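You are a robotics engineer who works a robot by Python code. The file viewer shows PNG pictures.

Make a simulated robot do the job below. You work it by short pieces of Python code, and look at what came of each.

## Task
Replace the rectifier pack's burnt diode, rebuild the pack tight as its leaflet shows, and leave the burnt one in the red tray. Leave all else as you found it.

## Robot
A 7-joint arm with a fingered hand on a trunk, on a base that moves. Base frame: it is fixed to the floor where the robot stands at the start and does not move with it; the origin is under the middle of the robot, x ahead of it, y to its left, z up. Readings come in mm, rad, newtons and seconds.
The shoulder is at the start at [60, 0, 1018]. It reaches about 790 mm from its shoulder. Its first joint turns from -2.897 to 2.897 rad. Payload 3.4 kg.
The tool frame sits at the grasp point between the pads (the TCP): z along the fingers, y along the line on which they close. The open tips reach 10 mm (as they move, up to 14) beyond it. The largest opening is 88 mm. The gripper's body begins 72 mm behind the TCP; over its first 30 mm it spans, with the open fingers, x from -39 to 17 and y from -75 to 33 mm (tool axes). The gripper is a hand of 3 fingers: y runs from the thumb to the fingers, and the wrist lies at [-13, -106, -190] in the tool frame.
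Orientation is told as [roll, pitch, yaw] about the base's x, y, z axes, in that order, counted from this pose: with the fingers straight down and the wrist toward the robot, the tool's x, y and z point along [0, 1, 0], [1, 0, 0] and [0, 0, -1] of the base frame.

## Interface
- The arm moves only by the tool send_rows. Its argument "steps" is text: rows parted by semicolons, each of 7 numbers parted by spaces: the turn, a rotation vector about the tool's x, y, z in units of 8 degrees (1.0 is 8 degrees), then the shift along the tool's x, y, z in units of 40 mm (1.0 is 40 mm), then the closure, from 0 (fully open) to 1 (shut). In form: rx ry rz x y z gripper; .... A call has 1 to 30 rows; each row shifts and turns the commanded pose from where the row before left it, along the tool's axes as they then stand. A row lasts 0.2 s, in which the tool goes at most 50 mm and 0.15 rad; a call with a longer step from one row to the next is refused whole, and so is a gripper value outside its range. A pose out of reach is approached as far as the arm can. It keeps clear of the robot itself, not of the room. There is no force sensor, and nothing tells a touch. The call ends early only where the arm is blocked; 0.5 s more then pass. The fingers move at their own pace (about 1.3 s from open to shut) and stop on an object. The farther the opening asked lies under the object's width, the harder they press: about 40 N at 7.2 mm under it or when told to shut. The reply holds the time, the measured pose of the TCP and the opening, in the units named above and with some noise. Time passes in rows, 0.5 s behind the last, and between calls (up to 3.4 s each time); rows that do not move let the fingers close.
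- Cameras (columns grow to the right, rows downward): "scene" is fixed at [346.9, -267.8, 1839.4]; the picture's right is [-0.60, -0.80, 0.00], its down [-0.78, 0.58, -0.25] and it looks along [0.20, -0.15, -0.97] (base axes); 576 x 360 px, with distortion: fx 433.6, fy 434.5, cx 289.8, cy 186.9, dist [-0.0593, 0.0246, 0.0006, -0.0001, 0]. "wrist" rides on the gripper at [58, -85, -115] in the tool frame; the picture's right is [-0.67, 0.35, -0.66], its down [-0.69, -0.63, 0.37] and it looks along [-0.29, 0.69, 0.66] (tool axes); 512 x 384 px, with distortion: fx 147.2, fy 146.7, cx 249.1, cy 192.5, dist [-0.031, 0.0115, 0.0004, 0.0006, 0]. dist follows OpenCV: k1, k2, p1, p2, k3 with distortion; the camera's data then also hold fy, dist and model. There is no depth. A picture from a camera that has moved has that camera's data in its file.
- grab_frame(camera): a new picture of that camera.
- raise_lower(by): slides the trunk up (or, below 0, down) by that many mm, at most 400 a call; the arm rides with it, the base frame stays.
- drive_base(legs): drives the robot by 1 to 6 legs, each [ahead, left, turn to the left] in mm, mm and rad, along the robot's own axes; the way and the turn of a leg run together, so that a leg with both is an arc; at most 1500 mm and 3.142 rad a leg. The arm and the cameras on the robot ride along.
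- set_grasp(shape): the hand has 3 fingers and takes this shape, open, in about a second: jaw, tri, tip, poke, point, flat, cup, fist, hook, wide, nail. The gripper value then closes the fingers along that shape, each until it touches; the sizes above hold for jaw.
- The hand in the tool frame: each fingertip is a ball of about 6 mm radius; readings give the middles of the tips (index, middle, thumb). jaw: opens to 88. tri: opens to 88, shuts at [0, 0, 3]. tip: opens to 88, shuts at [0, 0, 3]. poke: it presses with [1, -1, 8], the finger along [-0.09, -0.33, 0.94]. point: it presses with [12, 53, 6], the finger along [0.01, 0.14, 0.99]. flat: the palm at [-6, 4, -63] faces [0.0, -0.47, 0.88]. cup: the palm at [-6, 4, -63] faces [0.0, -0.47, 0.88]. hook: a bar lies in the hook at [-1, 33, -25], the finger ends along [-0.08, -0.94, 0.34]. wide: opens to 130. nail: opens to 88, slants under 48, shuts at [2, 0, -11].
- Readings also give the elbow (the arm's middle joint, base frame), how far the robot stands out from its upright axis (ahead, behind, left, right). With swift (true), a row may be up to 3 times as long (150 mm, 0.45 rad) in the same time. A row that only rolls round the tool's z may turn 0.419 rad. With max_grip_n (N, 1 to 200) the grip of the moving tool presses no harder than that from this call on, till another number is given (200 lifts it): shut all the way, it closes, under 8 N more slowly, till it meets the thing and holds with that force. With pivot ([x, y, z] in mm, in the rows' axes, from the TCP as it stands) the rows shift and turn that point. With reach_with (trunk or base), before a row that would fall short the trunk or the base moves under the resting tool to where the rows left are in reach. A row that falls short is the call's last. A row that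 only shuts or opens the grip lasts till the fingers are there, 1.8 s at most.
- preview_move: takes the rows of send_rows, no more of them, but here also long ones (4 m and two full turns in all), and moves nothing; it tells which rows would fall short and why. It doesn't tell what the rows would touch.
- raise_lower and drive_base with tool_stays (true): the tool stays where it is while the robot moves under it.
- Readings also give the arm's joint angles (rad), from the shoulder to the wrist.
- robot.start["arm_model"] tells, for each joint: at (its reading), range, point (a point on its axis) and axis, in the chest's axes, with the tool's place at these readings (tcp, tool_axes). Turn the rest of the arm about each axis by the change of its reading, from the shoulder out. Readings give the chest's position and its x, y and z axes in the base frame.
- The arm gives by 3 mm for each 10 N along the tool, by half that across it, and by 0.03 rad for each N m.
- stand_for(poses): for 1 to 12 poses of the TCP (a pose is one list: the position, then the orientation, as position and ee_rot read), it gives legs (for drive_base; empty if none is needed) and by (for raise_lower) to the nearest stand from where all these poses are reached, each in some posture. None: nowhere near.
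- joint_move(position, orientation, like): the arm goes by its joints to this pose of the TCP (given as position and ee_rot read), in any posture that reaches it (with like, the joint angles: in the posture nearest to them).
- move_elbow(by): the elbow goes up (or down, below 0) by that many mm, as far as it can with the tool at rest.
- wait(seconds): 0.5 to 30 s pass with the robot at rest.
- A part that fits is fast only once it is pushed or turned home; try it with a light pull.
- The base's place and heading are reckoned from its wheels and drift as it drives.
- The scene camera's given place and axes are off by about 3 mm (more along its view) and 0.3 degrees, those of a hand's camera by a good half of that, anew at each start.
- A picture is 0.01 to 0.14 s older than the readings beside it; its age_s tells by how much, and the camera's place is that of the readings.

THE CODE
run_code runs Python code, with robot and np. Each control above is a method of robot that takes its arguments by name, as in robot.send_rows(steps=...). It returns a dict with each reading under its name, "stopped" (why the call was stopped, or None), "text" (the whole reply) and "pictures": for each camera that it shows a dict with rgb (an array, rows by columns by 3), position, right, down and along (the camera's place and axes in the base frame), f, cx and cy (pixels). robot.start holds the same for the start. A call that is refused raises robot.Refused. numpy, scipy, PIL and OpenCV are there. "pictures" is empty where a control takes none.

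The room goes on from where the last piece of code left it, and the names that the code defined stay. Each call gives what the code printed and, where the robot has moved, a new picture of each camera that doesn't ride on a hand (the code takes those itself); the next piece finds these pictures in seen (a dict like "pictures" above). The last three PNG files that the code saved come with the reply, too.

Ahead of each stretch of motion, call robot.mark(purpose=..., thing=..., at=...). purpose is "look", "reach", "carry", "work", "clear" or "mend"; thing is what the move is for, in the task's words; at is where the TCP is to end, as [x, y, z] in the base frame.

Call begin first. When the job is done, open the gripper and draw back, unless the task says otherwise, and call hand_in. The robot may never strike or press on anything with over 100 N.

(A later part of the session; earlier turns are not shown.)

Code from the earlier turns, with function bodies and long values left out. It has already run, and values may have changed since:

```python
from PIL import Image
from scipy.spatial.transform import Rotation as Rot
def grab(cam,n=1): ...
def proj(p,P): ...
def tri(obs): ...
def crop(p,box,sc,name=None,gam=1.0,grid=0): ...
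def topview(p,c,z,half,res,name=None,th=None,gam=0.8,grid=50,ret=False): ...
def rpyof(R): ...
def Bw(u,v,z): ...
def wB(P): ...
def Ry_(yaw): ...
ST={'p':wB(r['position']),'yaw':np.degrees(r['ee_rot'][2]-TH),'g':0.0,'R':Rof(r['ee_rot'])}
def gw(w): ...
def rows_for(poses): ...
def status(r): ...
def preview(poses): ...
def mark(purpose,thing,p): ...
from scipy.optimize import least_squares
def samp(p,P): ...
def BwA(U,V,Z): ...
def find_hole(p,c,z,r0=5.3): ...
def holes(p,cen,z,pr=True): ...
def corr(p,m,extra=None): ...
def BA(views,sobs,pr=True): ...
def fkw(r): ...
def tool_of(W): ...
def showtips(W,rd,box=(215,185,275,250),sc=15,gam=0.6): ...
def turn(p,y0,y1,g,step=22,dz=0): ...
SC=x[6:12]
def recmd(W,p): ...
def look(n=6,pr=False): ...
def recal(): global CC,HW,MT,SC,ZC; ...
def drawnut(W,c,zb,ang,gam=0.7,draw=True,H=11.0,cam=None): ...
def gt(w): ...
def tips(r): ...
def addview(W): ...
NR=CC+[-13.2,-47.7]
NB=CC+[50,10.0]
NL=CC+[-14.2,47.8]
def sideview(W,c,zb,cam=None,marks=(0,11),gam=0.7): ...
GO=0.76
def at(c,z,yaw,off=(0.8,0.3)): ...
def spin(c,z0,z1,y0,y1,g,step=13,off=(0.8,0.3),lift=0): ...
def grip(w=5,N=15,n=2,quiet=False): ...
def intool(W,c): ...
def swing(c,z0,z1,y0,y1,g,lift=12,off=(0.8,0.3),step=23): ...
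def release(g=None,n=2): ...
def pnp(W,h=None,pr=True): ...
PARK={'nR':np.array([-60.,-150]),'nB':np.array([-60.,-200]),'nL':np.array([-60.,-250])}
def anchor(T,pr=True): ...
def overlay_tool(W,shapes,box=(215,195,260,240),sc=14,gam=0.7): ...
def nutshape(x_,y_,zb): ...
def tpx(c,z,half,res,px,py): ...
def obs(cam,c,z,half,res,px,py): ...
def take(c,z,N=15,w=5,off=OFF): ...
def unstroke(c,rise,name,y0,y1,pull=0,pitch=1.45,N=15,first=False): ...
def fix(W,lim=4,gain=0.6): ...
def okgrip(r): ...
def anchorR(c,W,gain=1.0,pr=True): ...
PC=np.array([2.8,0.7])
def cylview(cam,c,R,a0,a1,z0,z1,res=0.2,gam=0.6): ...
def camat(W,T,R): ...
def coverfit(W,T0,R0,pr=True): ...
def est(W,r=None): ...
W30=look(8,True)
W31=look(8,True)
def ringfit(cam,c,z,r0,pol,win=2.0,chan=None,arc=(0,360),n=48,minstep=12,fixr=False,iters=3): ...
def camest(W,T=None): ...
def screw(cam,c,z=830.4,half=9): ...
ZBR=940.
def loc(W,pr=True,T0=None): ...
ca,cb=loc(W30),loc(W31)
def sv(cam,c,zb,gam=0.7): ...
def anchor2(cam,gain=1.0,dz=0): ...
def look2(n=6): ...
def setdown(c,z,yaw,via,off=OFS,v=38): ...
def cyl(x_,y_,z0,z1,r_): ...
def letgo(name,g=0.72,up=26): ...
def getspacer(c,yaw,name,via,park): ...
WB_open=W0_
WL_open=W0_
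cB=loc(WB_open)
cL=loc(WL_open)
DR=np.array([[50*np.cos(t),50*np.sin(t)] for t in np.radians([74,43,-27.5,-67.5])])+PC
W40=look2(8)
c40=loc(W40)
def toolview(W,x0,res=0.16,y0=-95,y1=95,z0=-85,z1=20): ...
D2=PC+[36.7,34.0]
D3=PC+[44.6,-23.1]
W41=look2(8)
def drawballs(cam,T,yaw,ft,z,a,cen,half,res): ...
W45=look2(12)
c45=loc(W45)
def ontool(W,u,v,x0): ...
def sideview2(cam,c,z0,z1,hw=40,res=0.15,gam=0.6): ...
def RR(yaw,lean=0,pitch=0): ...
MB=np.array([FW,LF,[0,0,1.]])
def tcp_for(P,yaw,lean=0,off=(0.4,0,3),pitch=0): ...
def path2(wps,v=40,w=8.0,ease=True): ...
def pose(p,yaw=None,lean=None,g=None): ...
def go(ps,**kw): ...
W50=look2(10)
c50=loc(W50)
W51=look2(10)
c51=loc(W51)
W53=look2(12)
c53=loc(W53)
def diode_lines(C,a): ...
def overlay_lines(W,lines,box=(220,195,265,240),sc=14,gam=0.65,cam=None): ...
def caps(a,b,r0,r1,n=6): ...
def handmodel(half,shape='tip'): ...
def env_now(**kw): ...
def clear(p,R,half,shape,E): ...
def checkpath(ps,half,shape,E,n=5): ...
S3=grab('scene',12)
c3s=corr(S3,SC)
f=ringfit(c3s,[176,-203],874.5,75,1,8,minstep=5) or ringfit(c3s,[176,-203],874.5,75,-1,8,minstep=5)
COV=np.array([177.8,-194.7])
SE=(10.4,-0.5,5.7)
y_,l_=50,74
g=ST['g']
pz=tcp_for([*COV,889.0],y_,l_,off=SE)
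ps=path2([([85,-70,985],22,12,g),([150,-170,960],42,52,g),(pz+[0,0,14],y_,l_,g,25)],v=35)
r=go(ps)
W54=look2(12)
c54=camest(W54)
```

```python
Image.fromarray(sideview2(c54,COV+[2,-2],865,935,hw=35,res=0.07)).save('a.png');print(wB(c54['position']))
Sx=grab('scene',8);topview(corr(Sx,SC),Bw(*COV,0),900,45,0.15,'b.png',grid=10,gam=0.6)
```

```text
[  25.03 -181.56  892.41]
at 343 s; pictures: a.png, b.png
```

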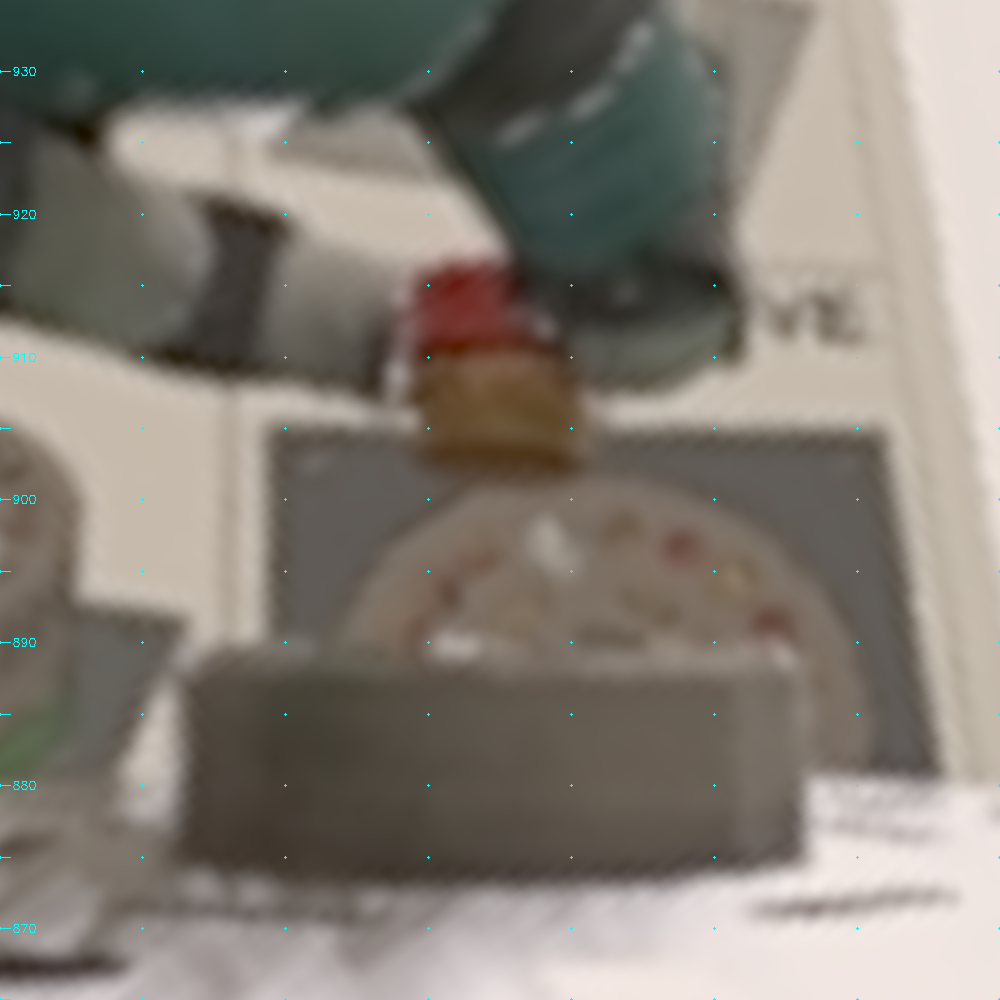

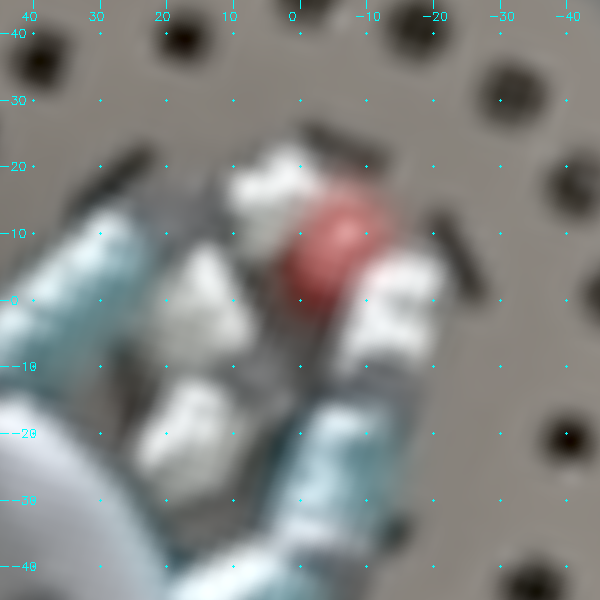

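```python
p=ST['p'].copy()
r=go([pose(p-[0,0,d]) for d in(4,9,12.5,14.0)]);tips(r)
W55=look2(12);c55=camest(W55)
Image.fromarray(sideview2(c55,COV+[2,-2],875,925,hw=30,res=0.08)).save('a.png')
```

```text
t 344.3 TCP [ 177.7  -193.25  901.7 ] cmd [ 176.12 -192.64  900.57] yaw 50.2 cmd 50.0 tilt [-1.287, -0.003] w 8.3 q [1.484, 1.705, 1.499, 1.887, -2.848, 0.485, -0.209] trunk [-490.0, 100.0] 
  tips [[0.7, 10.9, 3.4], [-8.2, -3.0, -45.2], [-0.7, -11.4, 2.8]] gap 15.4
at 344 s; pictures: scene, a.png
```

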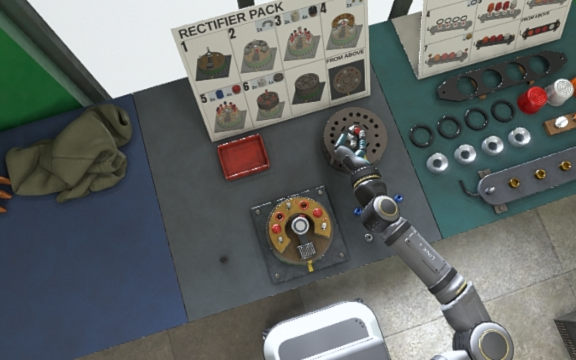

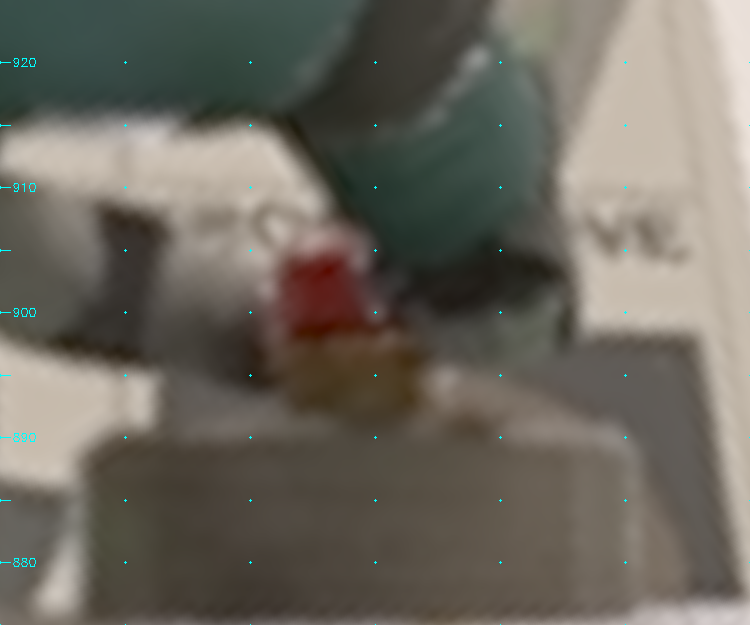

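```python
p=ST['p']-[0,0,2.4]
r=go([pose(p),pose(p)],quiet=True)
mark('clear','red diode',p+[0,0,25])
r=go([pose(p,g=gt(24))]*2);tips(r)
W56=look2(8);c56=camest(W56)
r=go([pose(p+[0,0,d]) for d in(4,13,26)]);tips(r)
W57=look2(12);c57=camest(W57)
Image.fromarray(np.hstack([sideview2(c_,COV+[2,-2],875,925,hw=25,res=0.08) for c_ in(c56,c57)])).save('a.png')
```

```text
t 347.0 TCP [ 178.8  -195.52  896.5 ] cmd [ 176.12 -192.64  898.17] yaw 50.2 cmd 50.0 tilt [-1.286, -0.003] w 24.7 q [1.484, 1.717, 1.496, 1.881, -2.864, 0.482, -0.209] trunk [-490.0, 100.0] 
  tips [[0.4, 18.6, 3.1], [-8.0, -2.6, -40.0], [-0.2, -19.6, 3.0]] gap 27.6
t 348.2 TCP [ 177.99 -193.47  922.  ] cmd [ 176.12 -192.64  924.17] yaw 50.2 cmd 50.0 tilt [-1.286, -0.003] w 25.2 q [1.484, 1.639, 1.524, 1.897, -2.782, 0.492, -0.206] trunk [-490.0, 100.0] 
  tips [[0.4, 18.6, 3.1], [-6.8, -2.8, -39.5], [-0.2, -19.6, 3.0]] gap 27.5
at 348 s; pictures: scene, a.png
```

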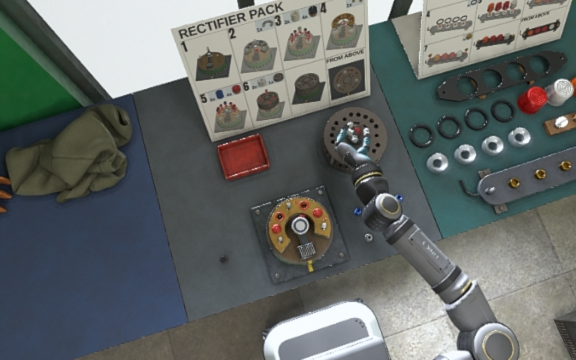

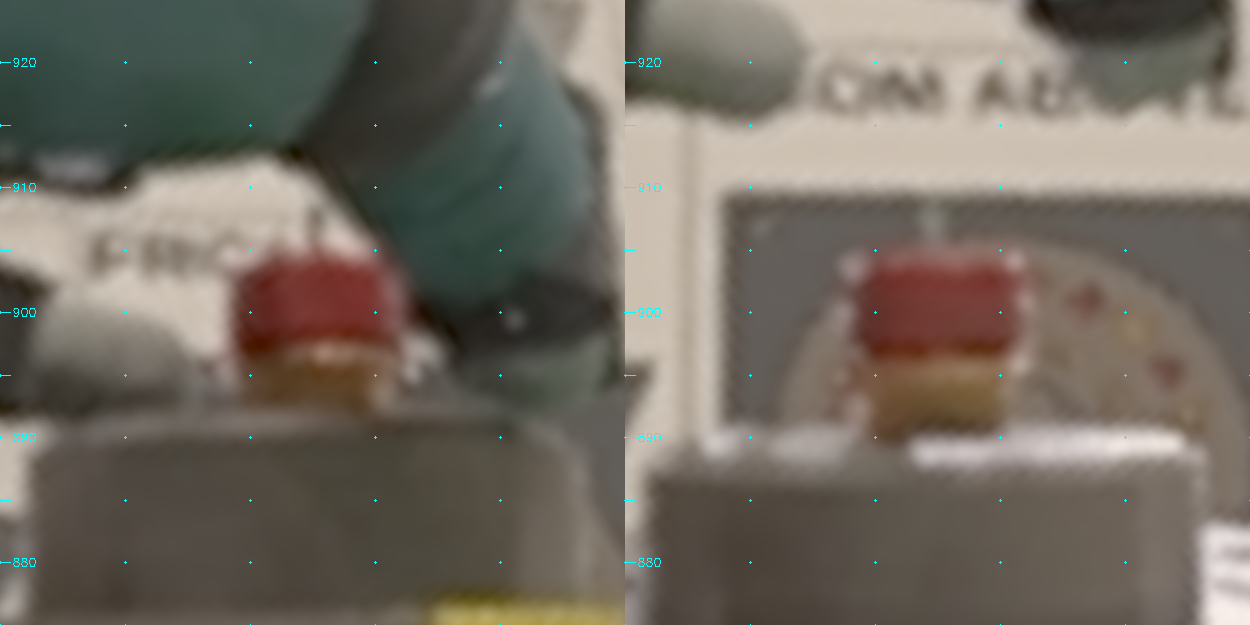

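```python
def plategrasp(gam,side=1,com=18.5):
    phi=np.arcsin(32.5*np.sin(np.radians(gam))/com);d=com*np.sin(phi);ti=phi-np.radians(gam);to=phi-np.arcsin(d/66)
    a=28.3*np.array([np.cos(ti),side*np.sin(ti)]);b=70.2*np.array([np.cos(to),side*np.sin(to)])
    return (a+b)/2,np.degrees(np.arctan2(*(b-a)[::-1])),np.linalg.norm(b-a),np.degrees([ti,to])
E=env_now(d2=(COV,8,889,909))
for gam,l_ in((20,-32),(24,-32),(28,-28),(28,-32),(24,-38),(30,-35)):
    m,y_,gap,an=plategrasp(gam);p=tcp_for([*(PC+m),912.8],y_,l_,off=(0,0,3));up=MB@RR(y_,l_)@[0,0,-1.]
    print(gam,l_,m,round(y_,1),round(gap,1),an)
    checkpath([pose(p+up*d,y_,l_) for d in range(0,50,2)],gap/2+3,'tri',E,3)
    checkpath([pose(p+[0,0,d],y_,l_) for d in range(0,40,2)],gap/2,'tri',E,3)
m,y_,gap,an=plategrasp(26);l_=-32
for Pc,rho in(((14,-202),0),((12,-202),-10),((18,-202),-12)):
    Q=Rot.from_euler('z',rho,degrees=True).as_matrix()[:2,:2]
    p=tcp_for([*(np.array(Pc)+Q@m),840.5],y_+rho,l_,off=(0,0,3));print(Pc,rho,p)
    checkpath([pose(p+[0,0,d],y_+rho,l_) for d in range(0,40,4)],gap/2+5,'tri',env_now(sB=(np.array(Pc)+Q@[50,-8],8,820,838)),4)
    print(robot.stand_for(poses=[[*map(float,Bw(*p)),*map(float,rpyof(RR(y_+rho,l_)))]])['text'])
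```

```text
20 -32 [44.75 20.18] 34.0 42.7 [16.93 27.23]
  clearance [(('thumb', 'bearing'), -2.2, 0), (('thumb', 'shaft'), 6.0, 0), (('thenar', 'bearing'), 7.9, 0)]
  clearance [(('thumb', 'bearing'), 0.0, 1), (('thumb', 'shaft'), 8.2, 0), (('thenar', 'bearing'), 8.4, 0)]
24 -32 [42.24 24.86] 42.2 43.0 [21.61 34.05]
  clearance [(('thumb', 'bearing'), -1.5, 0), (('thumb', 'shaft'), 6.7, 0), (('thenar', 'bearing'), 8.9, 0)]
  clearance [(('thumb', 'bearing'), 0.7, 1), (('thumb', 'shaft'), 8.9, 0), (('thenar', 'bearing'), 9.3, 0)]
28 -28 [38.55 30.12] 51.7 43.4 [27.56 42.2 ]
  clearance [(('thumb', 'bearing'), -1.4, 0), (('thumb', 'studB'), 6.0, 19), (('thumb', 'shaft'), 6.8, 0)]
  clearance [(('thumb', 'bearing'), 0.7, 0), (('thenar', 'studB'), 8.5, 0), (('thumb', 'shaft'), 8.9, 0)]
28 -32 [38.55 30.12] 51.7 43.4 [27.56 42.2 ]
  clearance [(('thumb', 'bearing'), -0.7, 0), (('thumb', 'studB'), 5.7, 19), (('thumb', 'shaft'), 7.5, 0)]
  clearance [(('thumb', 'bearing'), 1.3, 1), (('thenar', 'studB'), 7.6, 0), (('thumb', 'shaft'), 9.5, 0)]
24 -38 [42.24 24.86] 42.2 43.0 [21.61 34.05]
  clearance [(('thumb', 'bearing'), -0.4, 0), (('thumb', 'shaft'), 7.7, 0), (('thumb', 'studB'), 9.9, 13)]
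  clearance [(('thumb', 'bearing'), 1.6, 1), (('thumb', 'shaft'), 9.8, 0), (('thenar', 'bearing'), 11.2, 0)]
30 -35 [35.92 33.13] 57.3 43.6 [31.45 47.19]
  clearance [(('thumb', 'bearing'), 0.3, 0), (('thumb', 'studB'), 2.7, 20), (('thenar', 'studB'), 5.0, 0)]
  clearance [(('thumb', 'bearing'), 2.1, 1), (('thenar', 'studB'), 4.5, 0), (('thumb', 'studB'), 7.0, 0)]
(14, -202) 0 [  55.74 -175.69  843.04]
  clearance [(('middle', 'cover'), -3.9, 0), (('palm', 'cover'), 9.8, 0), (('middle', 'table'), 10.8, 0), (('thumb', 'table'), 15.0, 0)]
legs: [[75.0, -75.0, 0.0]]
by: 0.0
(12, -202) -10 [  57.68 -183.34  843.04]
  clearance [(('middle', 'cover'), -7.6, 0), (('index', 'cover'), 9.5, 0), (('palm', 'cover'), 10.2, 0), (('middle', 'table'), 10.8, 0)]
legs: [[75.0, -75.0, 0.0]]
by: 0.0
(18, -202) -12 [  64.3  -184.95  843.04]
  clearance [(('middle', 'cover'), -14.0, 0), (('index', 'cover'), 2.3, 0), (('palm', 'cover'), 9.8, 0), (('middle', 'table'), 10.8, 0)]
legs: [[75.0, -75.0, 0.0]]
by: 0.0
at 348 s; pictures: scene
```

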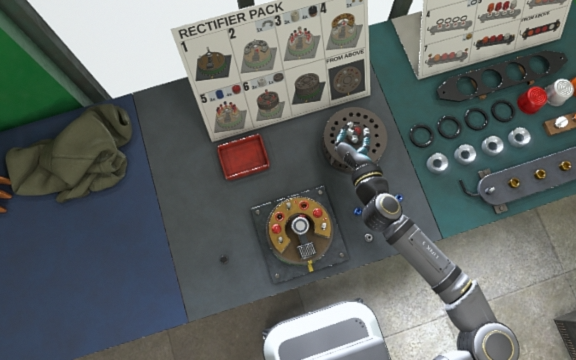

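```python
ST['p']=ST['p']+0.7*(W57['est']-W57['cmd'])
c=np.array([-59.,-150])
mark('reach','nut, as a rest for the plate',[*c,831])
ps=path2([([150,-185,965],45,50,gt(24)),([40,-165,950],30,15,gt(24)),([*c,900],20,0,0.3)],v=35)
checkpath(ps,25,'tip',env_now(d2=(COV,8,889,909)),4)
r=go(ps,quiet=True)
r=robot.set_grasp(shape='tri');ST['g']=0.0;LAST=r
r=go(path2([([*c,856],20,0,GO,14)]));tips(r);print(r['elbow'])
W60=look2(10);c60=camest(W60)
def findnut(cam,c,zb=820.):
    best=None
    for du in(-3,0,3):
        for dv in(-3,0,3):
            f=ringfit(cam,np.array(c)+[du,dv],zb+11.4,3.3,1,1.5,n=32)
            if f and 2.4<f[1]<4.0 and(best is None or f[3]-20*f[2]>best[3]-20*best[2]): best=f
    return best
f=findnut(c60,c);print(f,W60['est']-W60['cmd'])
topview(c60,Bw(*c,0),831.4,20,0.06,'a.png',grid=5,gam=0.6)
```

```text
clearance [(('thumb', 'd2'), 22.1, 0), (('index', 'd2'), 22.6, 0), (('index', 'knob'), 36.7, 0), (('thumb', 'knob'), 36.7, 0)]
t 353.9 TCP [ -60.27 -150.27  856.3 ] cmd [ -59. -150.  856.] yaw 20.2 cmd 20.0 tilt [0.004, -0.001] w 21.2 q [2.025, 1.314, 1.597, 2.279, -1.265, 0.782, -0.145] trunk [-490.0, 100.0] 
  tips [[7.0, 17.3, 4.7], [-6.0, 16.9, 4.1], [0.1, -17.9, 2.6]] gap 35.0
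[-59.5, -454.2, 1084.9]
(array([ -55.79, -152.23]), np.float64(3.2261651156428193), np.float64(0.10624984041184993), 32) [-1.45 -0.04  0.57]
at 354 s; pictures: scene, a.png
```

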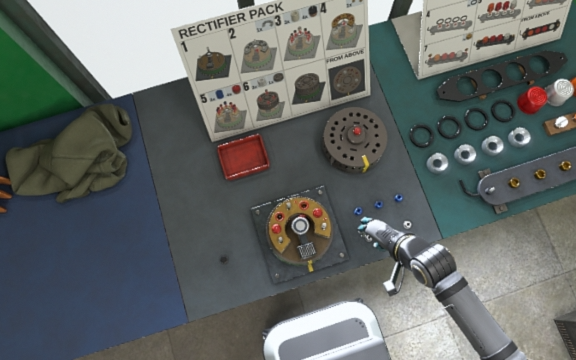

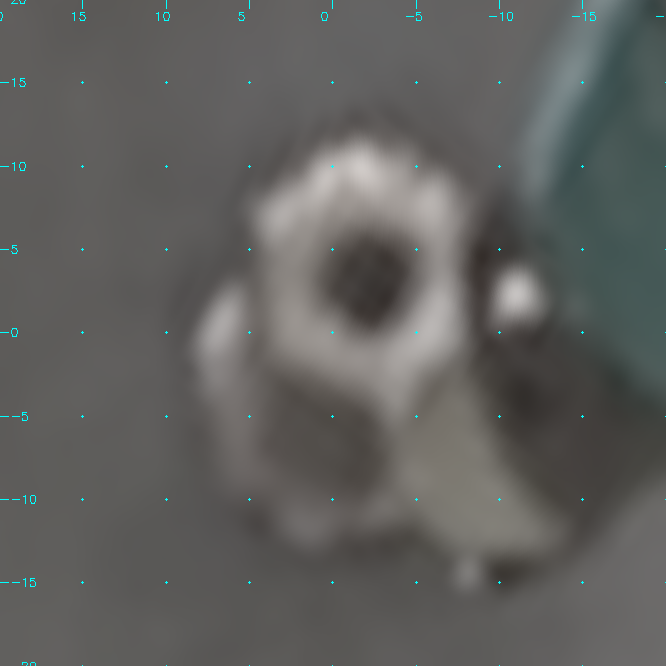

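```python
ST['p']=W60['est'].copy();c=f[0];OFN=(0.6,0.3)
r=go(path2([(at(c,842,20,OFN),20,0,GO,12),(at(c,831,20,OFN),20,0,GO,7)]),quiet=True)
Wa=look2();print(Wa['est']-Wa['cmd'],findnut(camest(Wa),c))
REST=np.array([140.5,202.]);mark('carry','nut, as a rest for the plate',[*REST,831])
take(c,831,N=10,w=4,off=OFN)
g=ST['g'];p=ST['p'].copy()
r=go([pose(p+[0,0,d]) for d in(4,12,24)]);tips(r)
Wb=look2()
Image.fromarray(np.hstack([overlay_tool(W,nutshape(0.6,0.3,11),gam=0.55) for W in(Wa,Wb)])).save('a.png')
ps=path2([([-50,-135,935],15,0,g),([30,-30,985],10,0,g),([120,150,960],20,0,g),(at(REST,880,25,OFN),25,0,g),(at(REST,845,25,OFN),25,0,g),(at(REST,830.6,25,OFN),25,0,g,6)],v=42)
checkpath(ps,12,'tri',env_now(nR=None,plate=(PC,66,881,929)),5);preview(ps)
```

```text
[ 1.28 -1.24  0.18] (array([ -54.81, -153.38]), np.float64(3.2084330429822376), np.float64(0.09352157947600026), 32)
  tips [[6.9, 10.3, 3.1], [-7.0, 10.6, 2.5], [1.2, -9.7, 2.1]] gap 20.1
t 357.4 TCP [ -54.24 -154.85  855.3 ] cmd [ -55.87 -152.9   855.  ] yaw 20.2 cmd 20.0 tilt [0.004, -0.001] w 11.5 q [2.005, 1.314, 1.587, 2.257, -1.267, 0.782, -0.148] trunk [-490.0, 100.0] 
  tips [[6.9, 10.3, 3.1], [-7.8, 8.9, 3.7], [-0.4, -9.6, 2.2]] gap 19.2
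  clearance [(('index', 'table'), 1.8, 16), (('middle', 'table'), 1.8, 16), (('thumb', 'table'), 2.0, 16), (('thumb', 'studR'), 28.7, 4), (('index', 'studB'), 29.7, 6)]
17 every row is in reach
fingertips at the last pose, as now bent (base frame): [[665.0, -224.0, 828.0], [665.0, -239.0, 828.0], [646.0, -233.0, 829.0]]
at 357 s; pictures: scene, a.png
```

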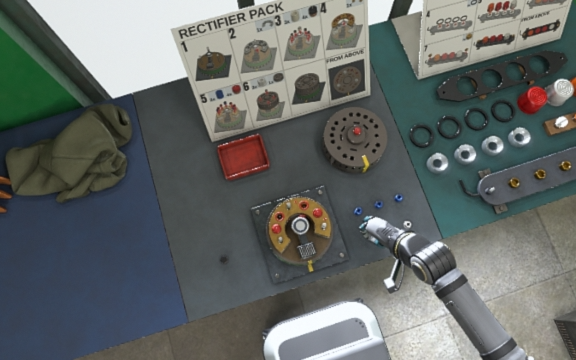

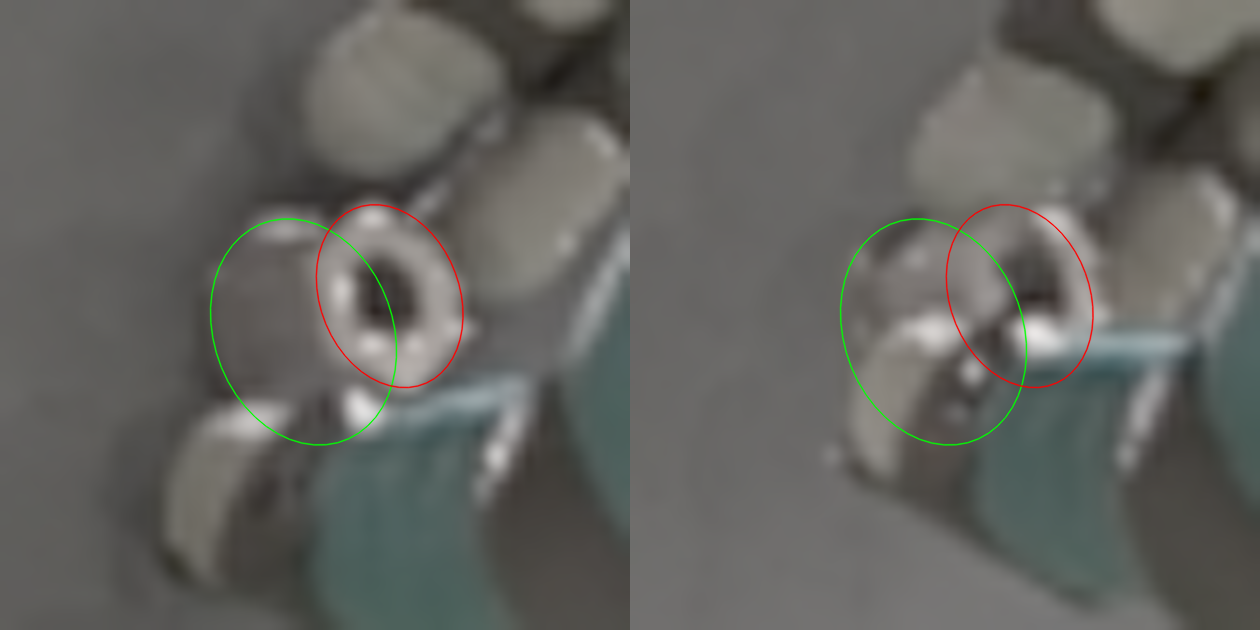

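```python
ST['p']=ST['p']+0.5*(Wb['est']-Wb['cmd'])
r=robot.move_elbow(by=150);status(r);print(r['elbow'])
ps=path2([([-50,-135,935],15,0,g),([30,-30,985],10,0,g),([120,150,960],20,0,g),(at(REST,880,25,OFN),25,0,g),(at(REST,845,25,OFN),25,0,g),(at(REST,830.6,25,OFN),25,0,g,6)],v=42)
r=go(ps);tips(r);print(r['elbow'])
Wa=look2();print(Wa['est']-Wa['cmd'])
Image.fromarray(np.hstack([overlay_tool(W,nutshape(0.6,0.3,11),gam=0.55) for W in(Wb,Wa)])).save('a.png')
```

```text
t 359.2 TCP [ -54.11 -154.91  855.1 ] cmd [ -55.6  -153.42  855.22] yaw 20.2 cmd 20.0 tilt [0.004, 0.0] w 11.4 q [1.873, 0.572, 1.264, 2.257, 0.072, 0.368, -1.159] trunk [-490.0, 100.0] 
[30.8, -392.3, 1233.2]
t 363.7 TCP [141.18 201.22 831.1 ] cmd [140.48 201.33 830.6 ] yaw 25.3 cmd 25.0 tilt [0.003, 0.002] w 8.6 q [2.189, -0.951, 2.227, 1.543, 1.463, 0.618, -1.047] trunk [-490.0, 100.0] 
  tips [[6.9, 9.6, 3.2], [-8.0, 7.8, 3.0], [0.1, -9.9, 1.8]] gap 18.6
[291.4, -144.7, 1152.5]
[-0.07  0.36  1.06]
at 364 s; pictures: scene, a.png
```

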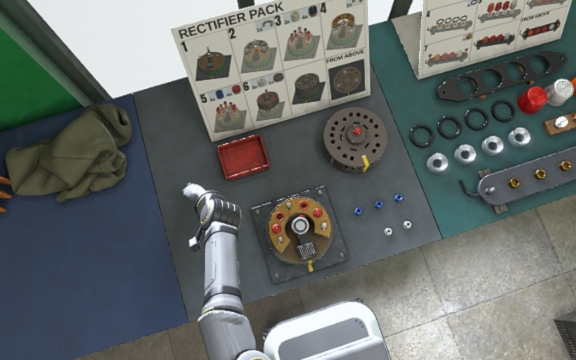

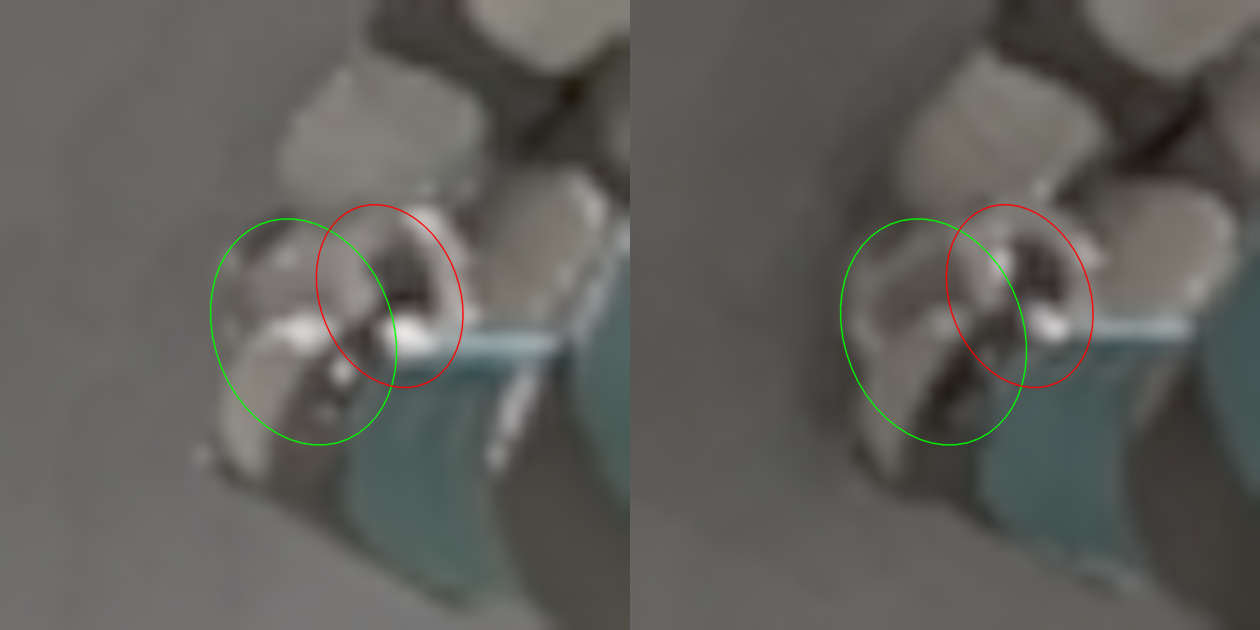

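```python
mark('clear','nut',ST['p']+[0,0,26]);p=ST['p']-[0,0,0.8]
go([pose(p),pose(p,g=0.72),pose(p,g=0.72)],quiet=True)
r=go([pose(p+[0,0,d],g=0.72) for d in(6,17,26)],quiet=True)
Wn=look2();f=findnut(camest(Wn),REST);print(f);RESTm=f[0]
GM,GY,GAP,an=plategrasp(27);GL=-35;print(GM,GY,GAP,an)
ZP=912.8
pg=tcp_for([*(PC+GM),ZP],GY,GL,off=(0,-0.7,3));up=MB@RR(GY,GL)@[0,0,-1.]
mark('reach','brass plate',pg)
GP=0.575
ps=path2([([130,170,930],30,-8,0.66),([95,60,985],42,-26,0.6),(pg+45*up,GY,GL,GP,25)],v=40)
E=env_now(nR=None,plate=(PC,66,881,916),d1=(DR[0],8,915,930),d4=(DR[3],8,915,930))
checkpath(ps,25,'tri',E,5)
preview(ps+[pose(pg,GY,GL)])
```

```text
(array([140.61, 203.37]), np.float64(3.1368043478914625), np.float64(0.09964408820055204), 30)
[39.63 28.73] 49.12876648849055 43.301439060419604 [25.9  39.98]
  clearance [(('thumb', 'studB'), 8.3, 9), (('thumb', 'bearing'), 21.7, 9), (('index', 'studB'), 23.8, 9), (('middle', 'studB'), 25.1, 9), (('thumb', 'plate'), 28.2, 9)]
11 every row is in reach
fingertips at the last pose, as now bent (base frame): [[520.0, -348.0, 917.0], [526.0, -358.0, 909.0], [491.0, -372.0, 914.0]]
at 366 s; pictures: scene
```

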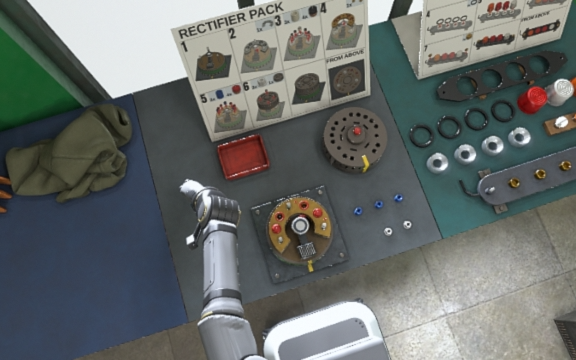

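```python
ps=path2([([130,170,930],30,-8,0.66),([95,60,990],42,-26,0.6),(pg+52*up,GY,GL,GP,25)],v=40)
r=go(ps);tips(r);print(r['elbow'])
W61=look2(12);c61=loc(W61)
crop(W61,(130,150,310,330),6,'a.png',0.7,10)
RED=[1.0,-1.0,0]
def seatring(cam,c,z):
    return ringfit(cam,c,z,10,-1,2.0,chan=[1,-1.0,0],minstep=8,n=40)
S4=grab('scene',8)
for nm,c in(('D2',D2),('D3',D3),('D1',DR[0]),('D4',DR[3])):
    ob=[]
    for k,cam in dict(c45=c45,c50=c50,c51=c51,c53=c53,c61=c61,cB=cB,ca=ca,cL=cL,c40=c40).items():
        f=seatring(cam,c,915.3)
        if f and abs(f[1]-10)<0.7 and f[2]<0.2 and f[3]>=22: ob.append((cam,*proj(cam,Bw(*f[0],915.3))));print(nm,k,f[0]-PC,round(f[1],2),f[3])
    if len(ob)>1: X,e=tri(ob);print('  ->',wB(X)-[*PC,0])
```

```text
t 368.8 TCP [ 67.58   7.67 959.1 ] cmd [ 66.74   9.32 957.85] yaw 49.4 cmd 49.1 tilt [0.611, -0.004] w 35.6 q [2.862, -0.965, 2.1, 1.258, 1.499, 1.883, -1.332] trunk [-490.0, 100.0] 
  tips [[8.3, 23.1, 2.4], [-6.4, 25.0, 4.4], [-0.1, -24.8, 3.1]] gap 48.9
[315.8, -293.3, 1154.5]
  loc [ 68.12   8.66 959.77] vs cmd [ 1.38 -0.66  1.92] vs est [1.07 0.18 0.  ] [(np.float64(9.9), 48), (np.float64(15.1), 47)]
D2 c51 [35.71 35.47] 10.67 32
D2 cB [36.24 34.93] 10.45 31
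D2 ca [36.17 33.9 ] 10.45 29
D2 cL [36.14 34.61] 10.65 27
D2 c40 [35.68 33.2 ] 10.22 29
  -> [ 36.5   34.61 914.24]
D3 cB [ 43.84 -22.37] 10.31 27
D3 ca [ 43.95 -23.7 ] 10.27 26
D3 c40 [ 43.86 -23.85] 10.23 24
  -> [ 44.91 -23.15 913.38]
D1 ca [12.8  48.06] 10.7 28
D4 c45 [ 19.03 -46.29] 10.7 37
D4 c50 [ 18.35 -45.14] 10.58 27
D4 c51 [ 18.25 -44.51] 10.66 27
D4 c53 [ 18.35 -44.89] 10.59 29
D4 c61 [ 19.52 -46.98] 10.48 39
D4 cB [ 18.99 -45.46] 10.54 29
D4 c40 [ 19.16 -46.79] 10.47 35
  -> [ 19.47 -46.16 913.2 ]
at 369 s; pictures: scene, a.png
```

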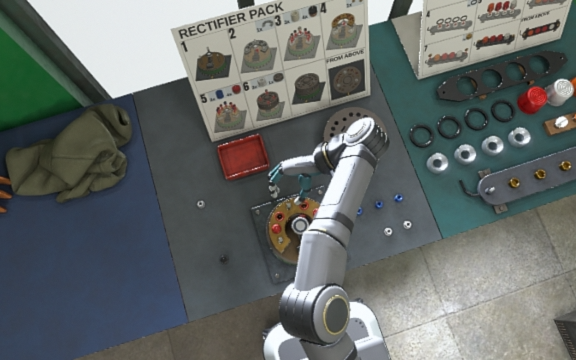

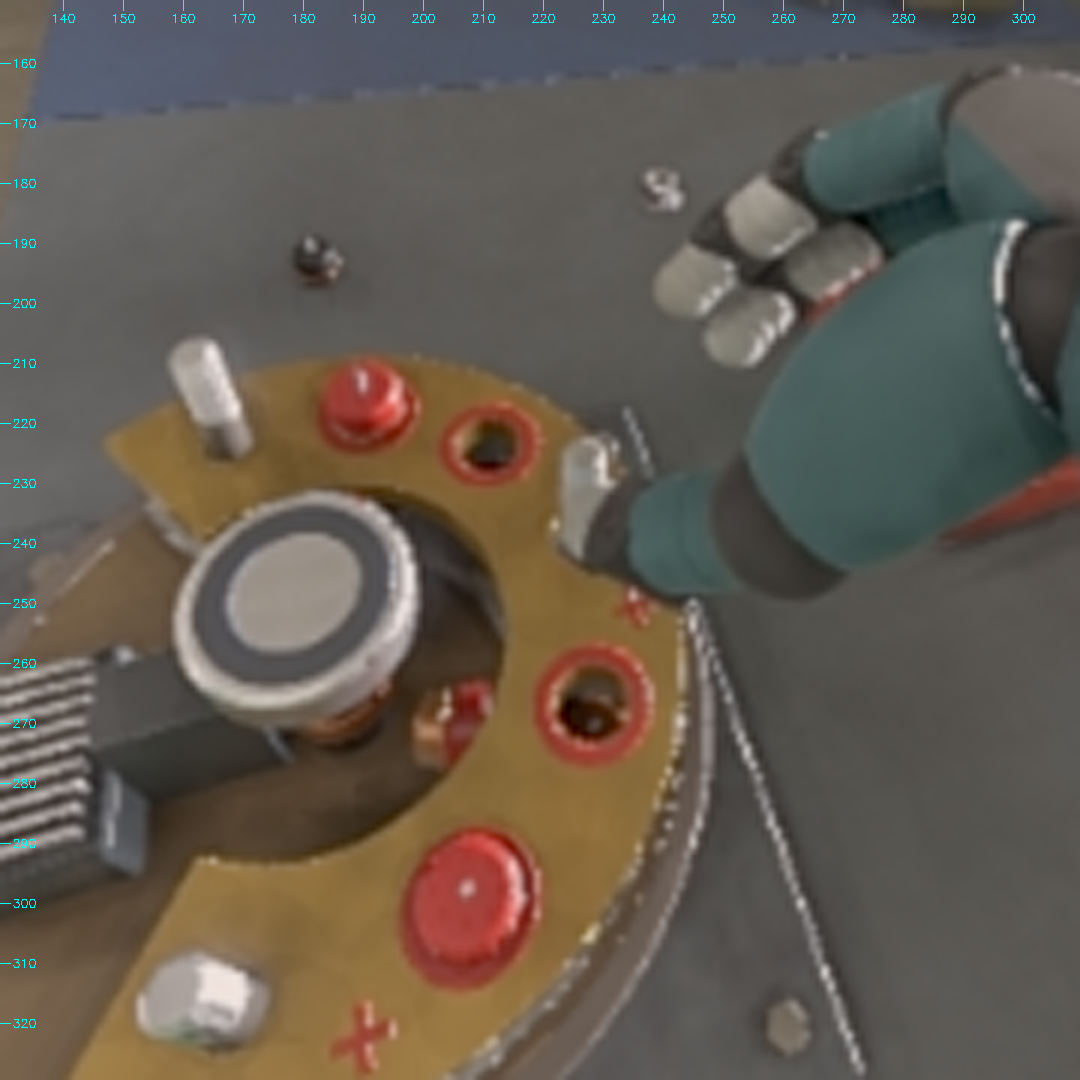

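```python
OPEN=dict(W30=W30,W31=W31,WB=WB_open,W40=W40,W41=W41,W45=W45,W50=W50,W51=W51,W53=W53,W61=W61,WL=WL_open)
SCR={'FR':np.array([-75.,-77.9]),'BR':np.array([81.1,-76.7]),'FL':np.array([-76.3,78.6]),'BL':np.array([79.6,80.])}
FE={}
for k,W in OPEN.items():
    cam=loc(W,False);o={}
    for nm,r0,pol in(('b1',9.9,-1),('b2',14.7,1)):
        f=ringfit(cam,PC,ZBR,r0,pol,2.0)
        if f and f[3]>=40: o[nm]=proj(cam,Bw(*f[0],ZBR))
    for nm,c in(('D2',PC+[36.6,34.4]),('D3',PC+[44.7,-23.2]),('D4',PC+[19.4,-46.1])):
        f=seatring(cam,c,913.5)
        if f and abs(f[1]-10.4)<0.6 and f[2]<0.25 and f[3]>=24: o[nm]=proj(cam,Bw(*f[0],913.5))
    for nm,c in SCR.items():
        s_=screw(cam,c,829.5)
        if s_ and np.linalg.norm(s_[0]-c)<4.5: o[nm]=proj(cam,Bw(*s_[0],829.5))
    FE[k]=o;print(k,list(o))
names=list(OPEN)
def res(x):
    zb1,zb2,zp=x[:3];cb_=x[3:5];Dn=dict(zip(('D2','D3','D4'),x[5:11].reshape(3,2)));bias=x[11:14];ex=x[14:].reshape(-1,6);o=[bias[:2]/2,[bias[2]/2],(cb_-PC)/0.3]
    for k,e in zip(names,ex):
        W=OPEN[k];Rt=Rot.from_rotvec((e[3:]+[0,0,bias[2]])/1000).as_matrix()@tool_of(W)[1];cam=camat(W,W['est']+e[:3]+[*bias[:2],0],Rt)
        o+=[e[:2]/0.9,[e[2]/0.4],e[3:]/1.2]
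        for nm,uv in FE[k].items():
            P,sg=(Bw(*cb_,zb1),.15) if nm=='b1' else (Bw(*cb_,zb2),.2) if nm=='b2' else (Bw(*Dn[nm],zp),.25) if nm[0]=='D' else (Bw(*SCR[nm],829.5),.5)
            o.append((proj(cam,P)-uv)/sg)
    return np.concatenate(o)
x0=np.r_[940,940,914,PC,PC+[36.6,34.4],PC+[44.7,-23.2],PC+[19.4,-46.1],0,0,0,np.zeros(6*len(names))]
f=least_squares(res,x0,loss='soft_l1',f_scale=1.5);sd=np.sqrt(np.diag(np.linalg.inv(f.jac.T@f.jac)))
print('z',f.x[:3],sd[:3],'centre',f.x[3:5],'seats',f.x[5:11].reshape(3,2)-PC,'bias',f.x[11:14],'rms',np.std(f.fun))
```

```text
W30 ['b1', 'b2', 'D2', 'D3', 'D4', 'FR', 'BR', 'BL']
W31 ['b1', 'b2']
WB ['b1', 'b2', 'D2', 'D3', 'D4', 'FL', 'BL']
W40 ['b1', 'b2', 'D2', 'D3', 'D4', 'FR', 'BR', 'FL']
W41 ['b1', 'b2', 'D2', 'D3', 'D4', 'FR', 'BR']
W45 ['b1', 'b2', 'D2', 'D3', 'D4', 'FR', 'BR']
W50 ['b1', 'b2', 'D3', 'D4', 'FL']
W51 ['b1', 'b2', 'D2', 'D4', 'FL']
W53 ['b1', 'b2', 'D2', 'D3', 'D4', 'FL', 'BL']
W61 ['b1', 'b2', 'D3', 'D4', 'BR']
WL ['D2', 'FL', 'BL']
z [941.04 940.87 914.59] [0.29 0.3  0.34] centre [2.66 0.74] seats [[ 36.68  34.99]
 [ 44.63 -22.57]
 [ 19.26 -45.87]] bias [-0.51  0.71  0.45] rms 0.681313418117231
at 369 s; pictures: none, as the robot has not moved
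```

```python
ZBR=941.;ZPT=914.6;ZP=911.8;D2=PC+[36.7,34.9];D3=PC+[44.7,-22.6];D4=PC+[19.3,-45.9]
c61=loc(W61);anchor2(c61,0.85)
pg=tcp_for([*(PC+GM),ZP],GY,GL,off=(0.3,-0.9,3.1))
r=go(path2([(pg+40*up,GY,GL,GP,12),(pg+14*up,GY,GL,GP,10)]));tips(r)
W62=look2(10);c62=loc(W62);anchor2(c62,0.7)
r=go(path2([(pg,GY,GL,GP,5)]));tips(r)
W63=look2(10);c63=loc(W63)
def ballsw(T,yaw,lean,ft): return np.array(T)+np.array(ft)@(MB@RR(yaw,lean)).T
B_=ballsw(c63['true'],GY,GL,r['fingertips']);print(B_,np.linalg.norm(B_[:,:2]-PC,axis=1))
Image.fromarray(np.hstack([crop(W,(190,175,290,275),6,None,0.7,10) for W in(W62,W63)])).save('a.png')
```

```text
loc [ 67.97   9.16 959.77] vs cmd [ 1.23 -0.16  1.92] vs est [0.92 0.69 0.  ] [(np.float64(9.84), 48), (np.float64(15.0), 47)]
t 370.1 TCP [ 50.26  22.84 923.9 ] cmd [ 50.62  23.53 925.64] yaw 49.3 cmd 49.1 tilt [0.611, -0.002] w 35.7 q [2.775, -0.962, 2.096, 1.428, 1.494, 1.822, -1.438] trunk [-490.0, 100.0] 
  tips [[8.3, 23.1, 2.4], [-6.4, 25.0, 4.4], [-0.1, -24.8, 3.1]] gap 48.9
  loc [ 50.49  23.71 924.66] vs cmd [-0.13  0.17 -0.98] vs est [0.4  0.22 0.  ] [(np.float64(9.79), 48), (np.float64(15.02), 47)]
t 371.1 TCP [ 45.36  27.81 913.4 ] cmd [ 44.54  28.79 914.17] yaw 49.3 cmd 49.1 tilt [0.611, -0.002] w 37.4 q [2.745, -0.962, 2.098, 1.48, 1.496, 1.801, -1.468] trunk [-490.0, 100.0] 
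  tips [[8.3, 23.1, 2.4], [-6.4, 25.0, 4.4], [0.1, -24.6, 2.1]] gap 48.7
  loc [ 44.38  29.93 913.75] vs cmd [-0.16  1.14 -0.42] vs est [0.   1.01 0.  ] [(np.float64(9.78), 48), (np.float64(14.97), 47)]
[[ 53.32  52.75 916.55]
 [ 62.8   47.05 906.48]
 [ 27.31  12.17 912.09]] [72.53 75.82 27.06]
at 371 s; pictures: scene, a.png
```

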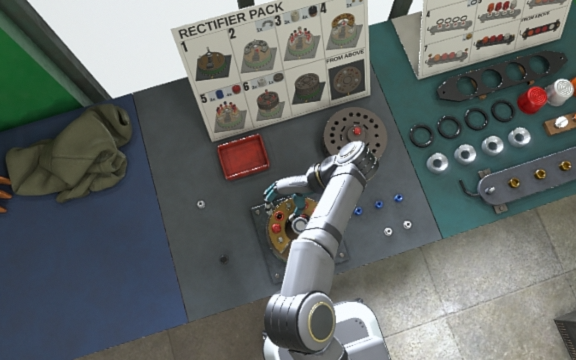

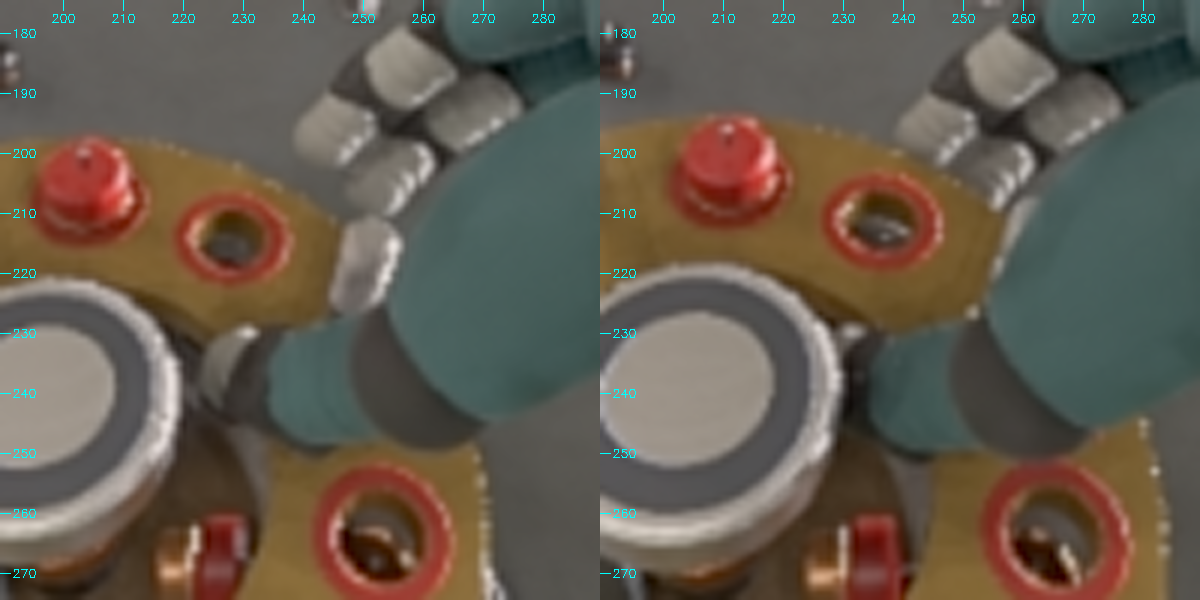

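```python
import inspect
W=look2(4)
from PIL import Image
crop(W,(120,60,400,320),4,'w.png')
S=grab('scene',3)
Image.fromarray(np.uint8(S['rgb'])).resize((1152,720),Image.LANCZOS).save('s.png')
```

```text
at 371 s; pictures: w.png, s.png
```

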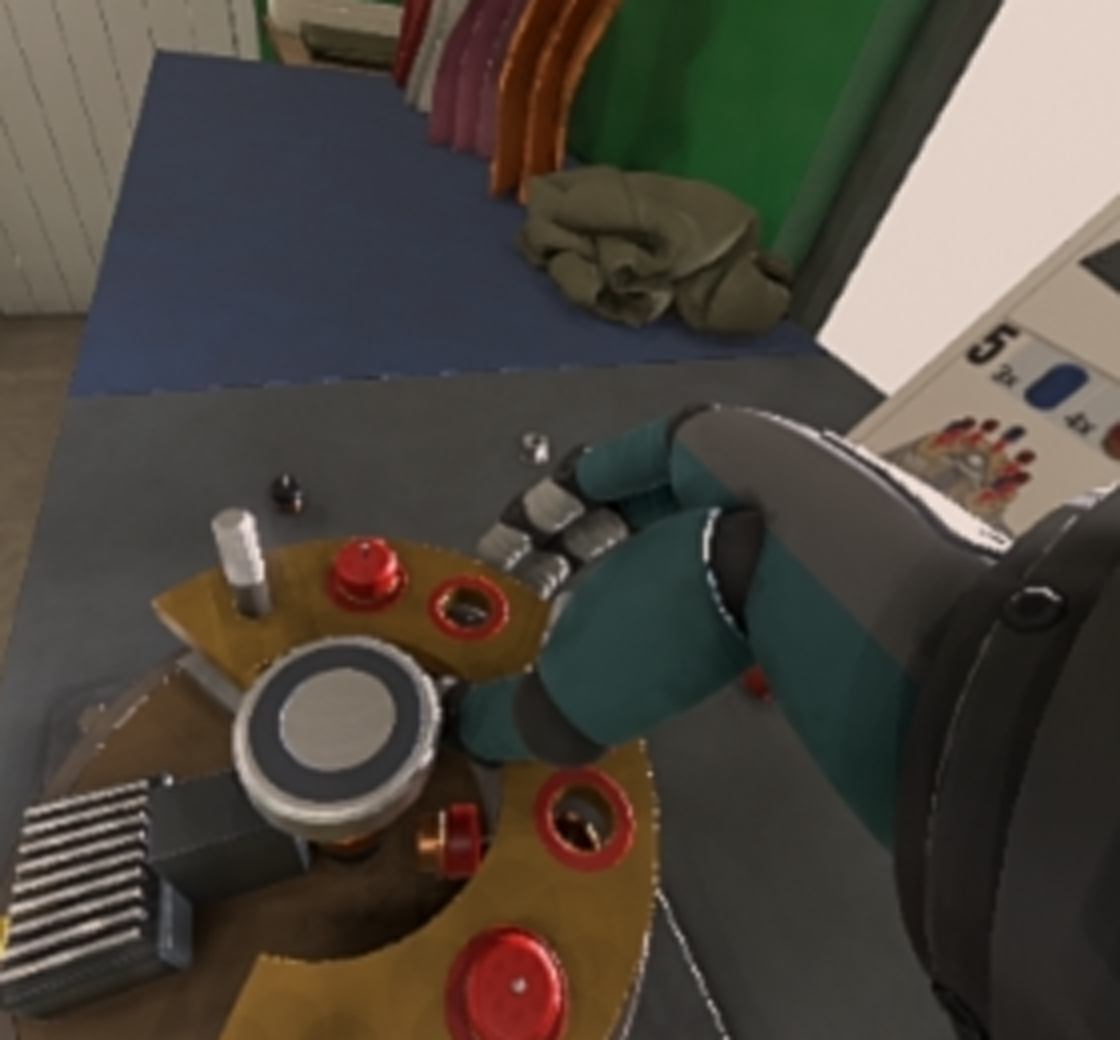

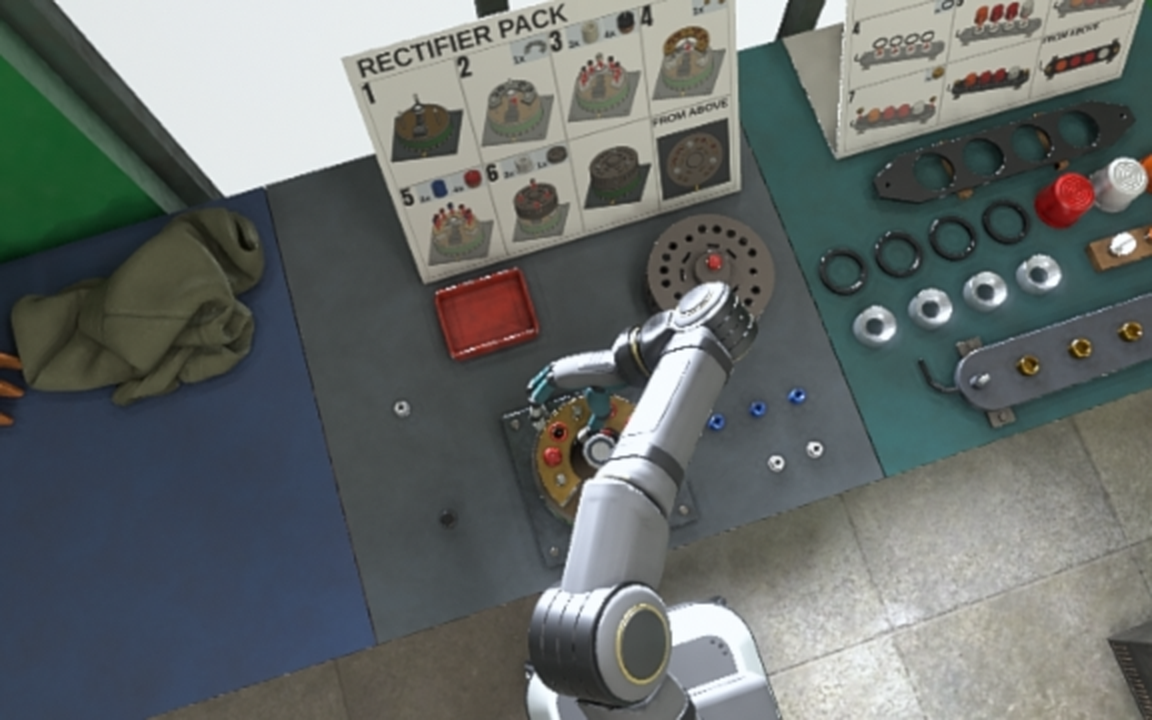

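```python
mark('reach','brass plate',ST['p'])
r=go([pose(ST['p'],g=gt(18))]*2,max_grip_n=18);tips(r)
W=look2(4)
print(W['est'])
print(ballsw(W['est'],ST['yaw'],ST['lean'],r['fingertips']))
crop(W,(140,160,340,320),5,'w.png');Wp0=W
```

```text
t 372.3 TCP [ 45.11  27.93 913.1 ] cmd [ 44.54  28.79 914.17] yaw 49.2 cmd 49.1 tilt [0.611, -0.002] w 27.5 q [2.744, -0.96, 2.096, 1.484, 1.496, 1.799, -1.468] trunk [-490.0, 100.0] 
  tips [[8.2, 19.6, 3.5], [-7.9, 17.7, 2.7], [0.8, -21.0, 2.1]] gap 39.6
[ 44.14  29.02 913.49]
[[ 50.36  49.55 915.33]
 [ 59.44  39.19 906.75]
 [ 28.99  14.36 912.23]]
at 372 s; pictures: scene, w.png
```

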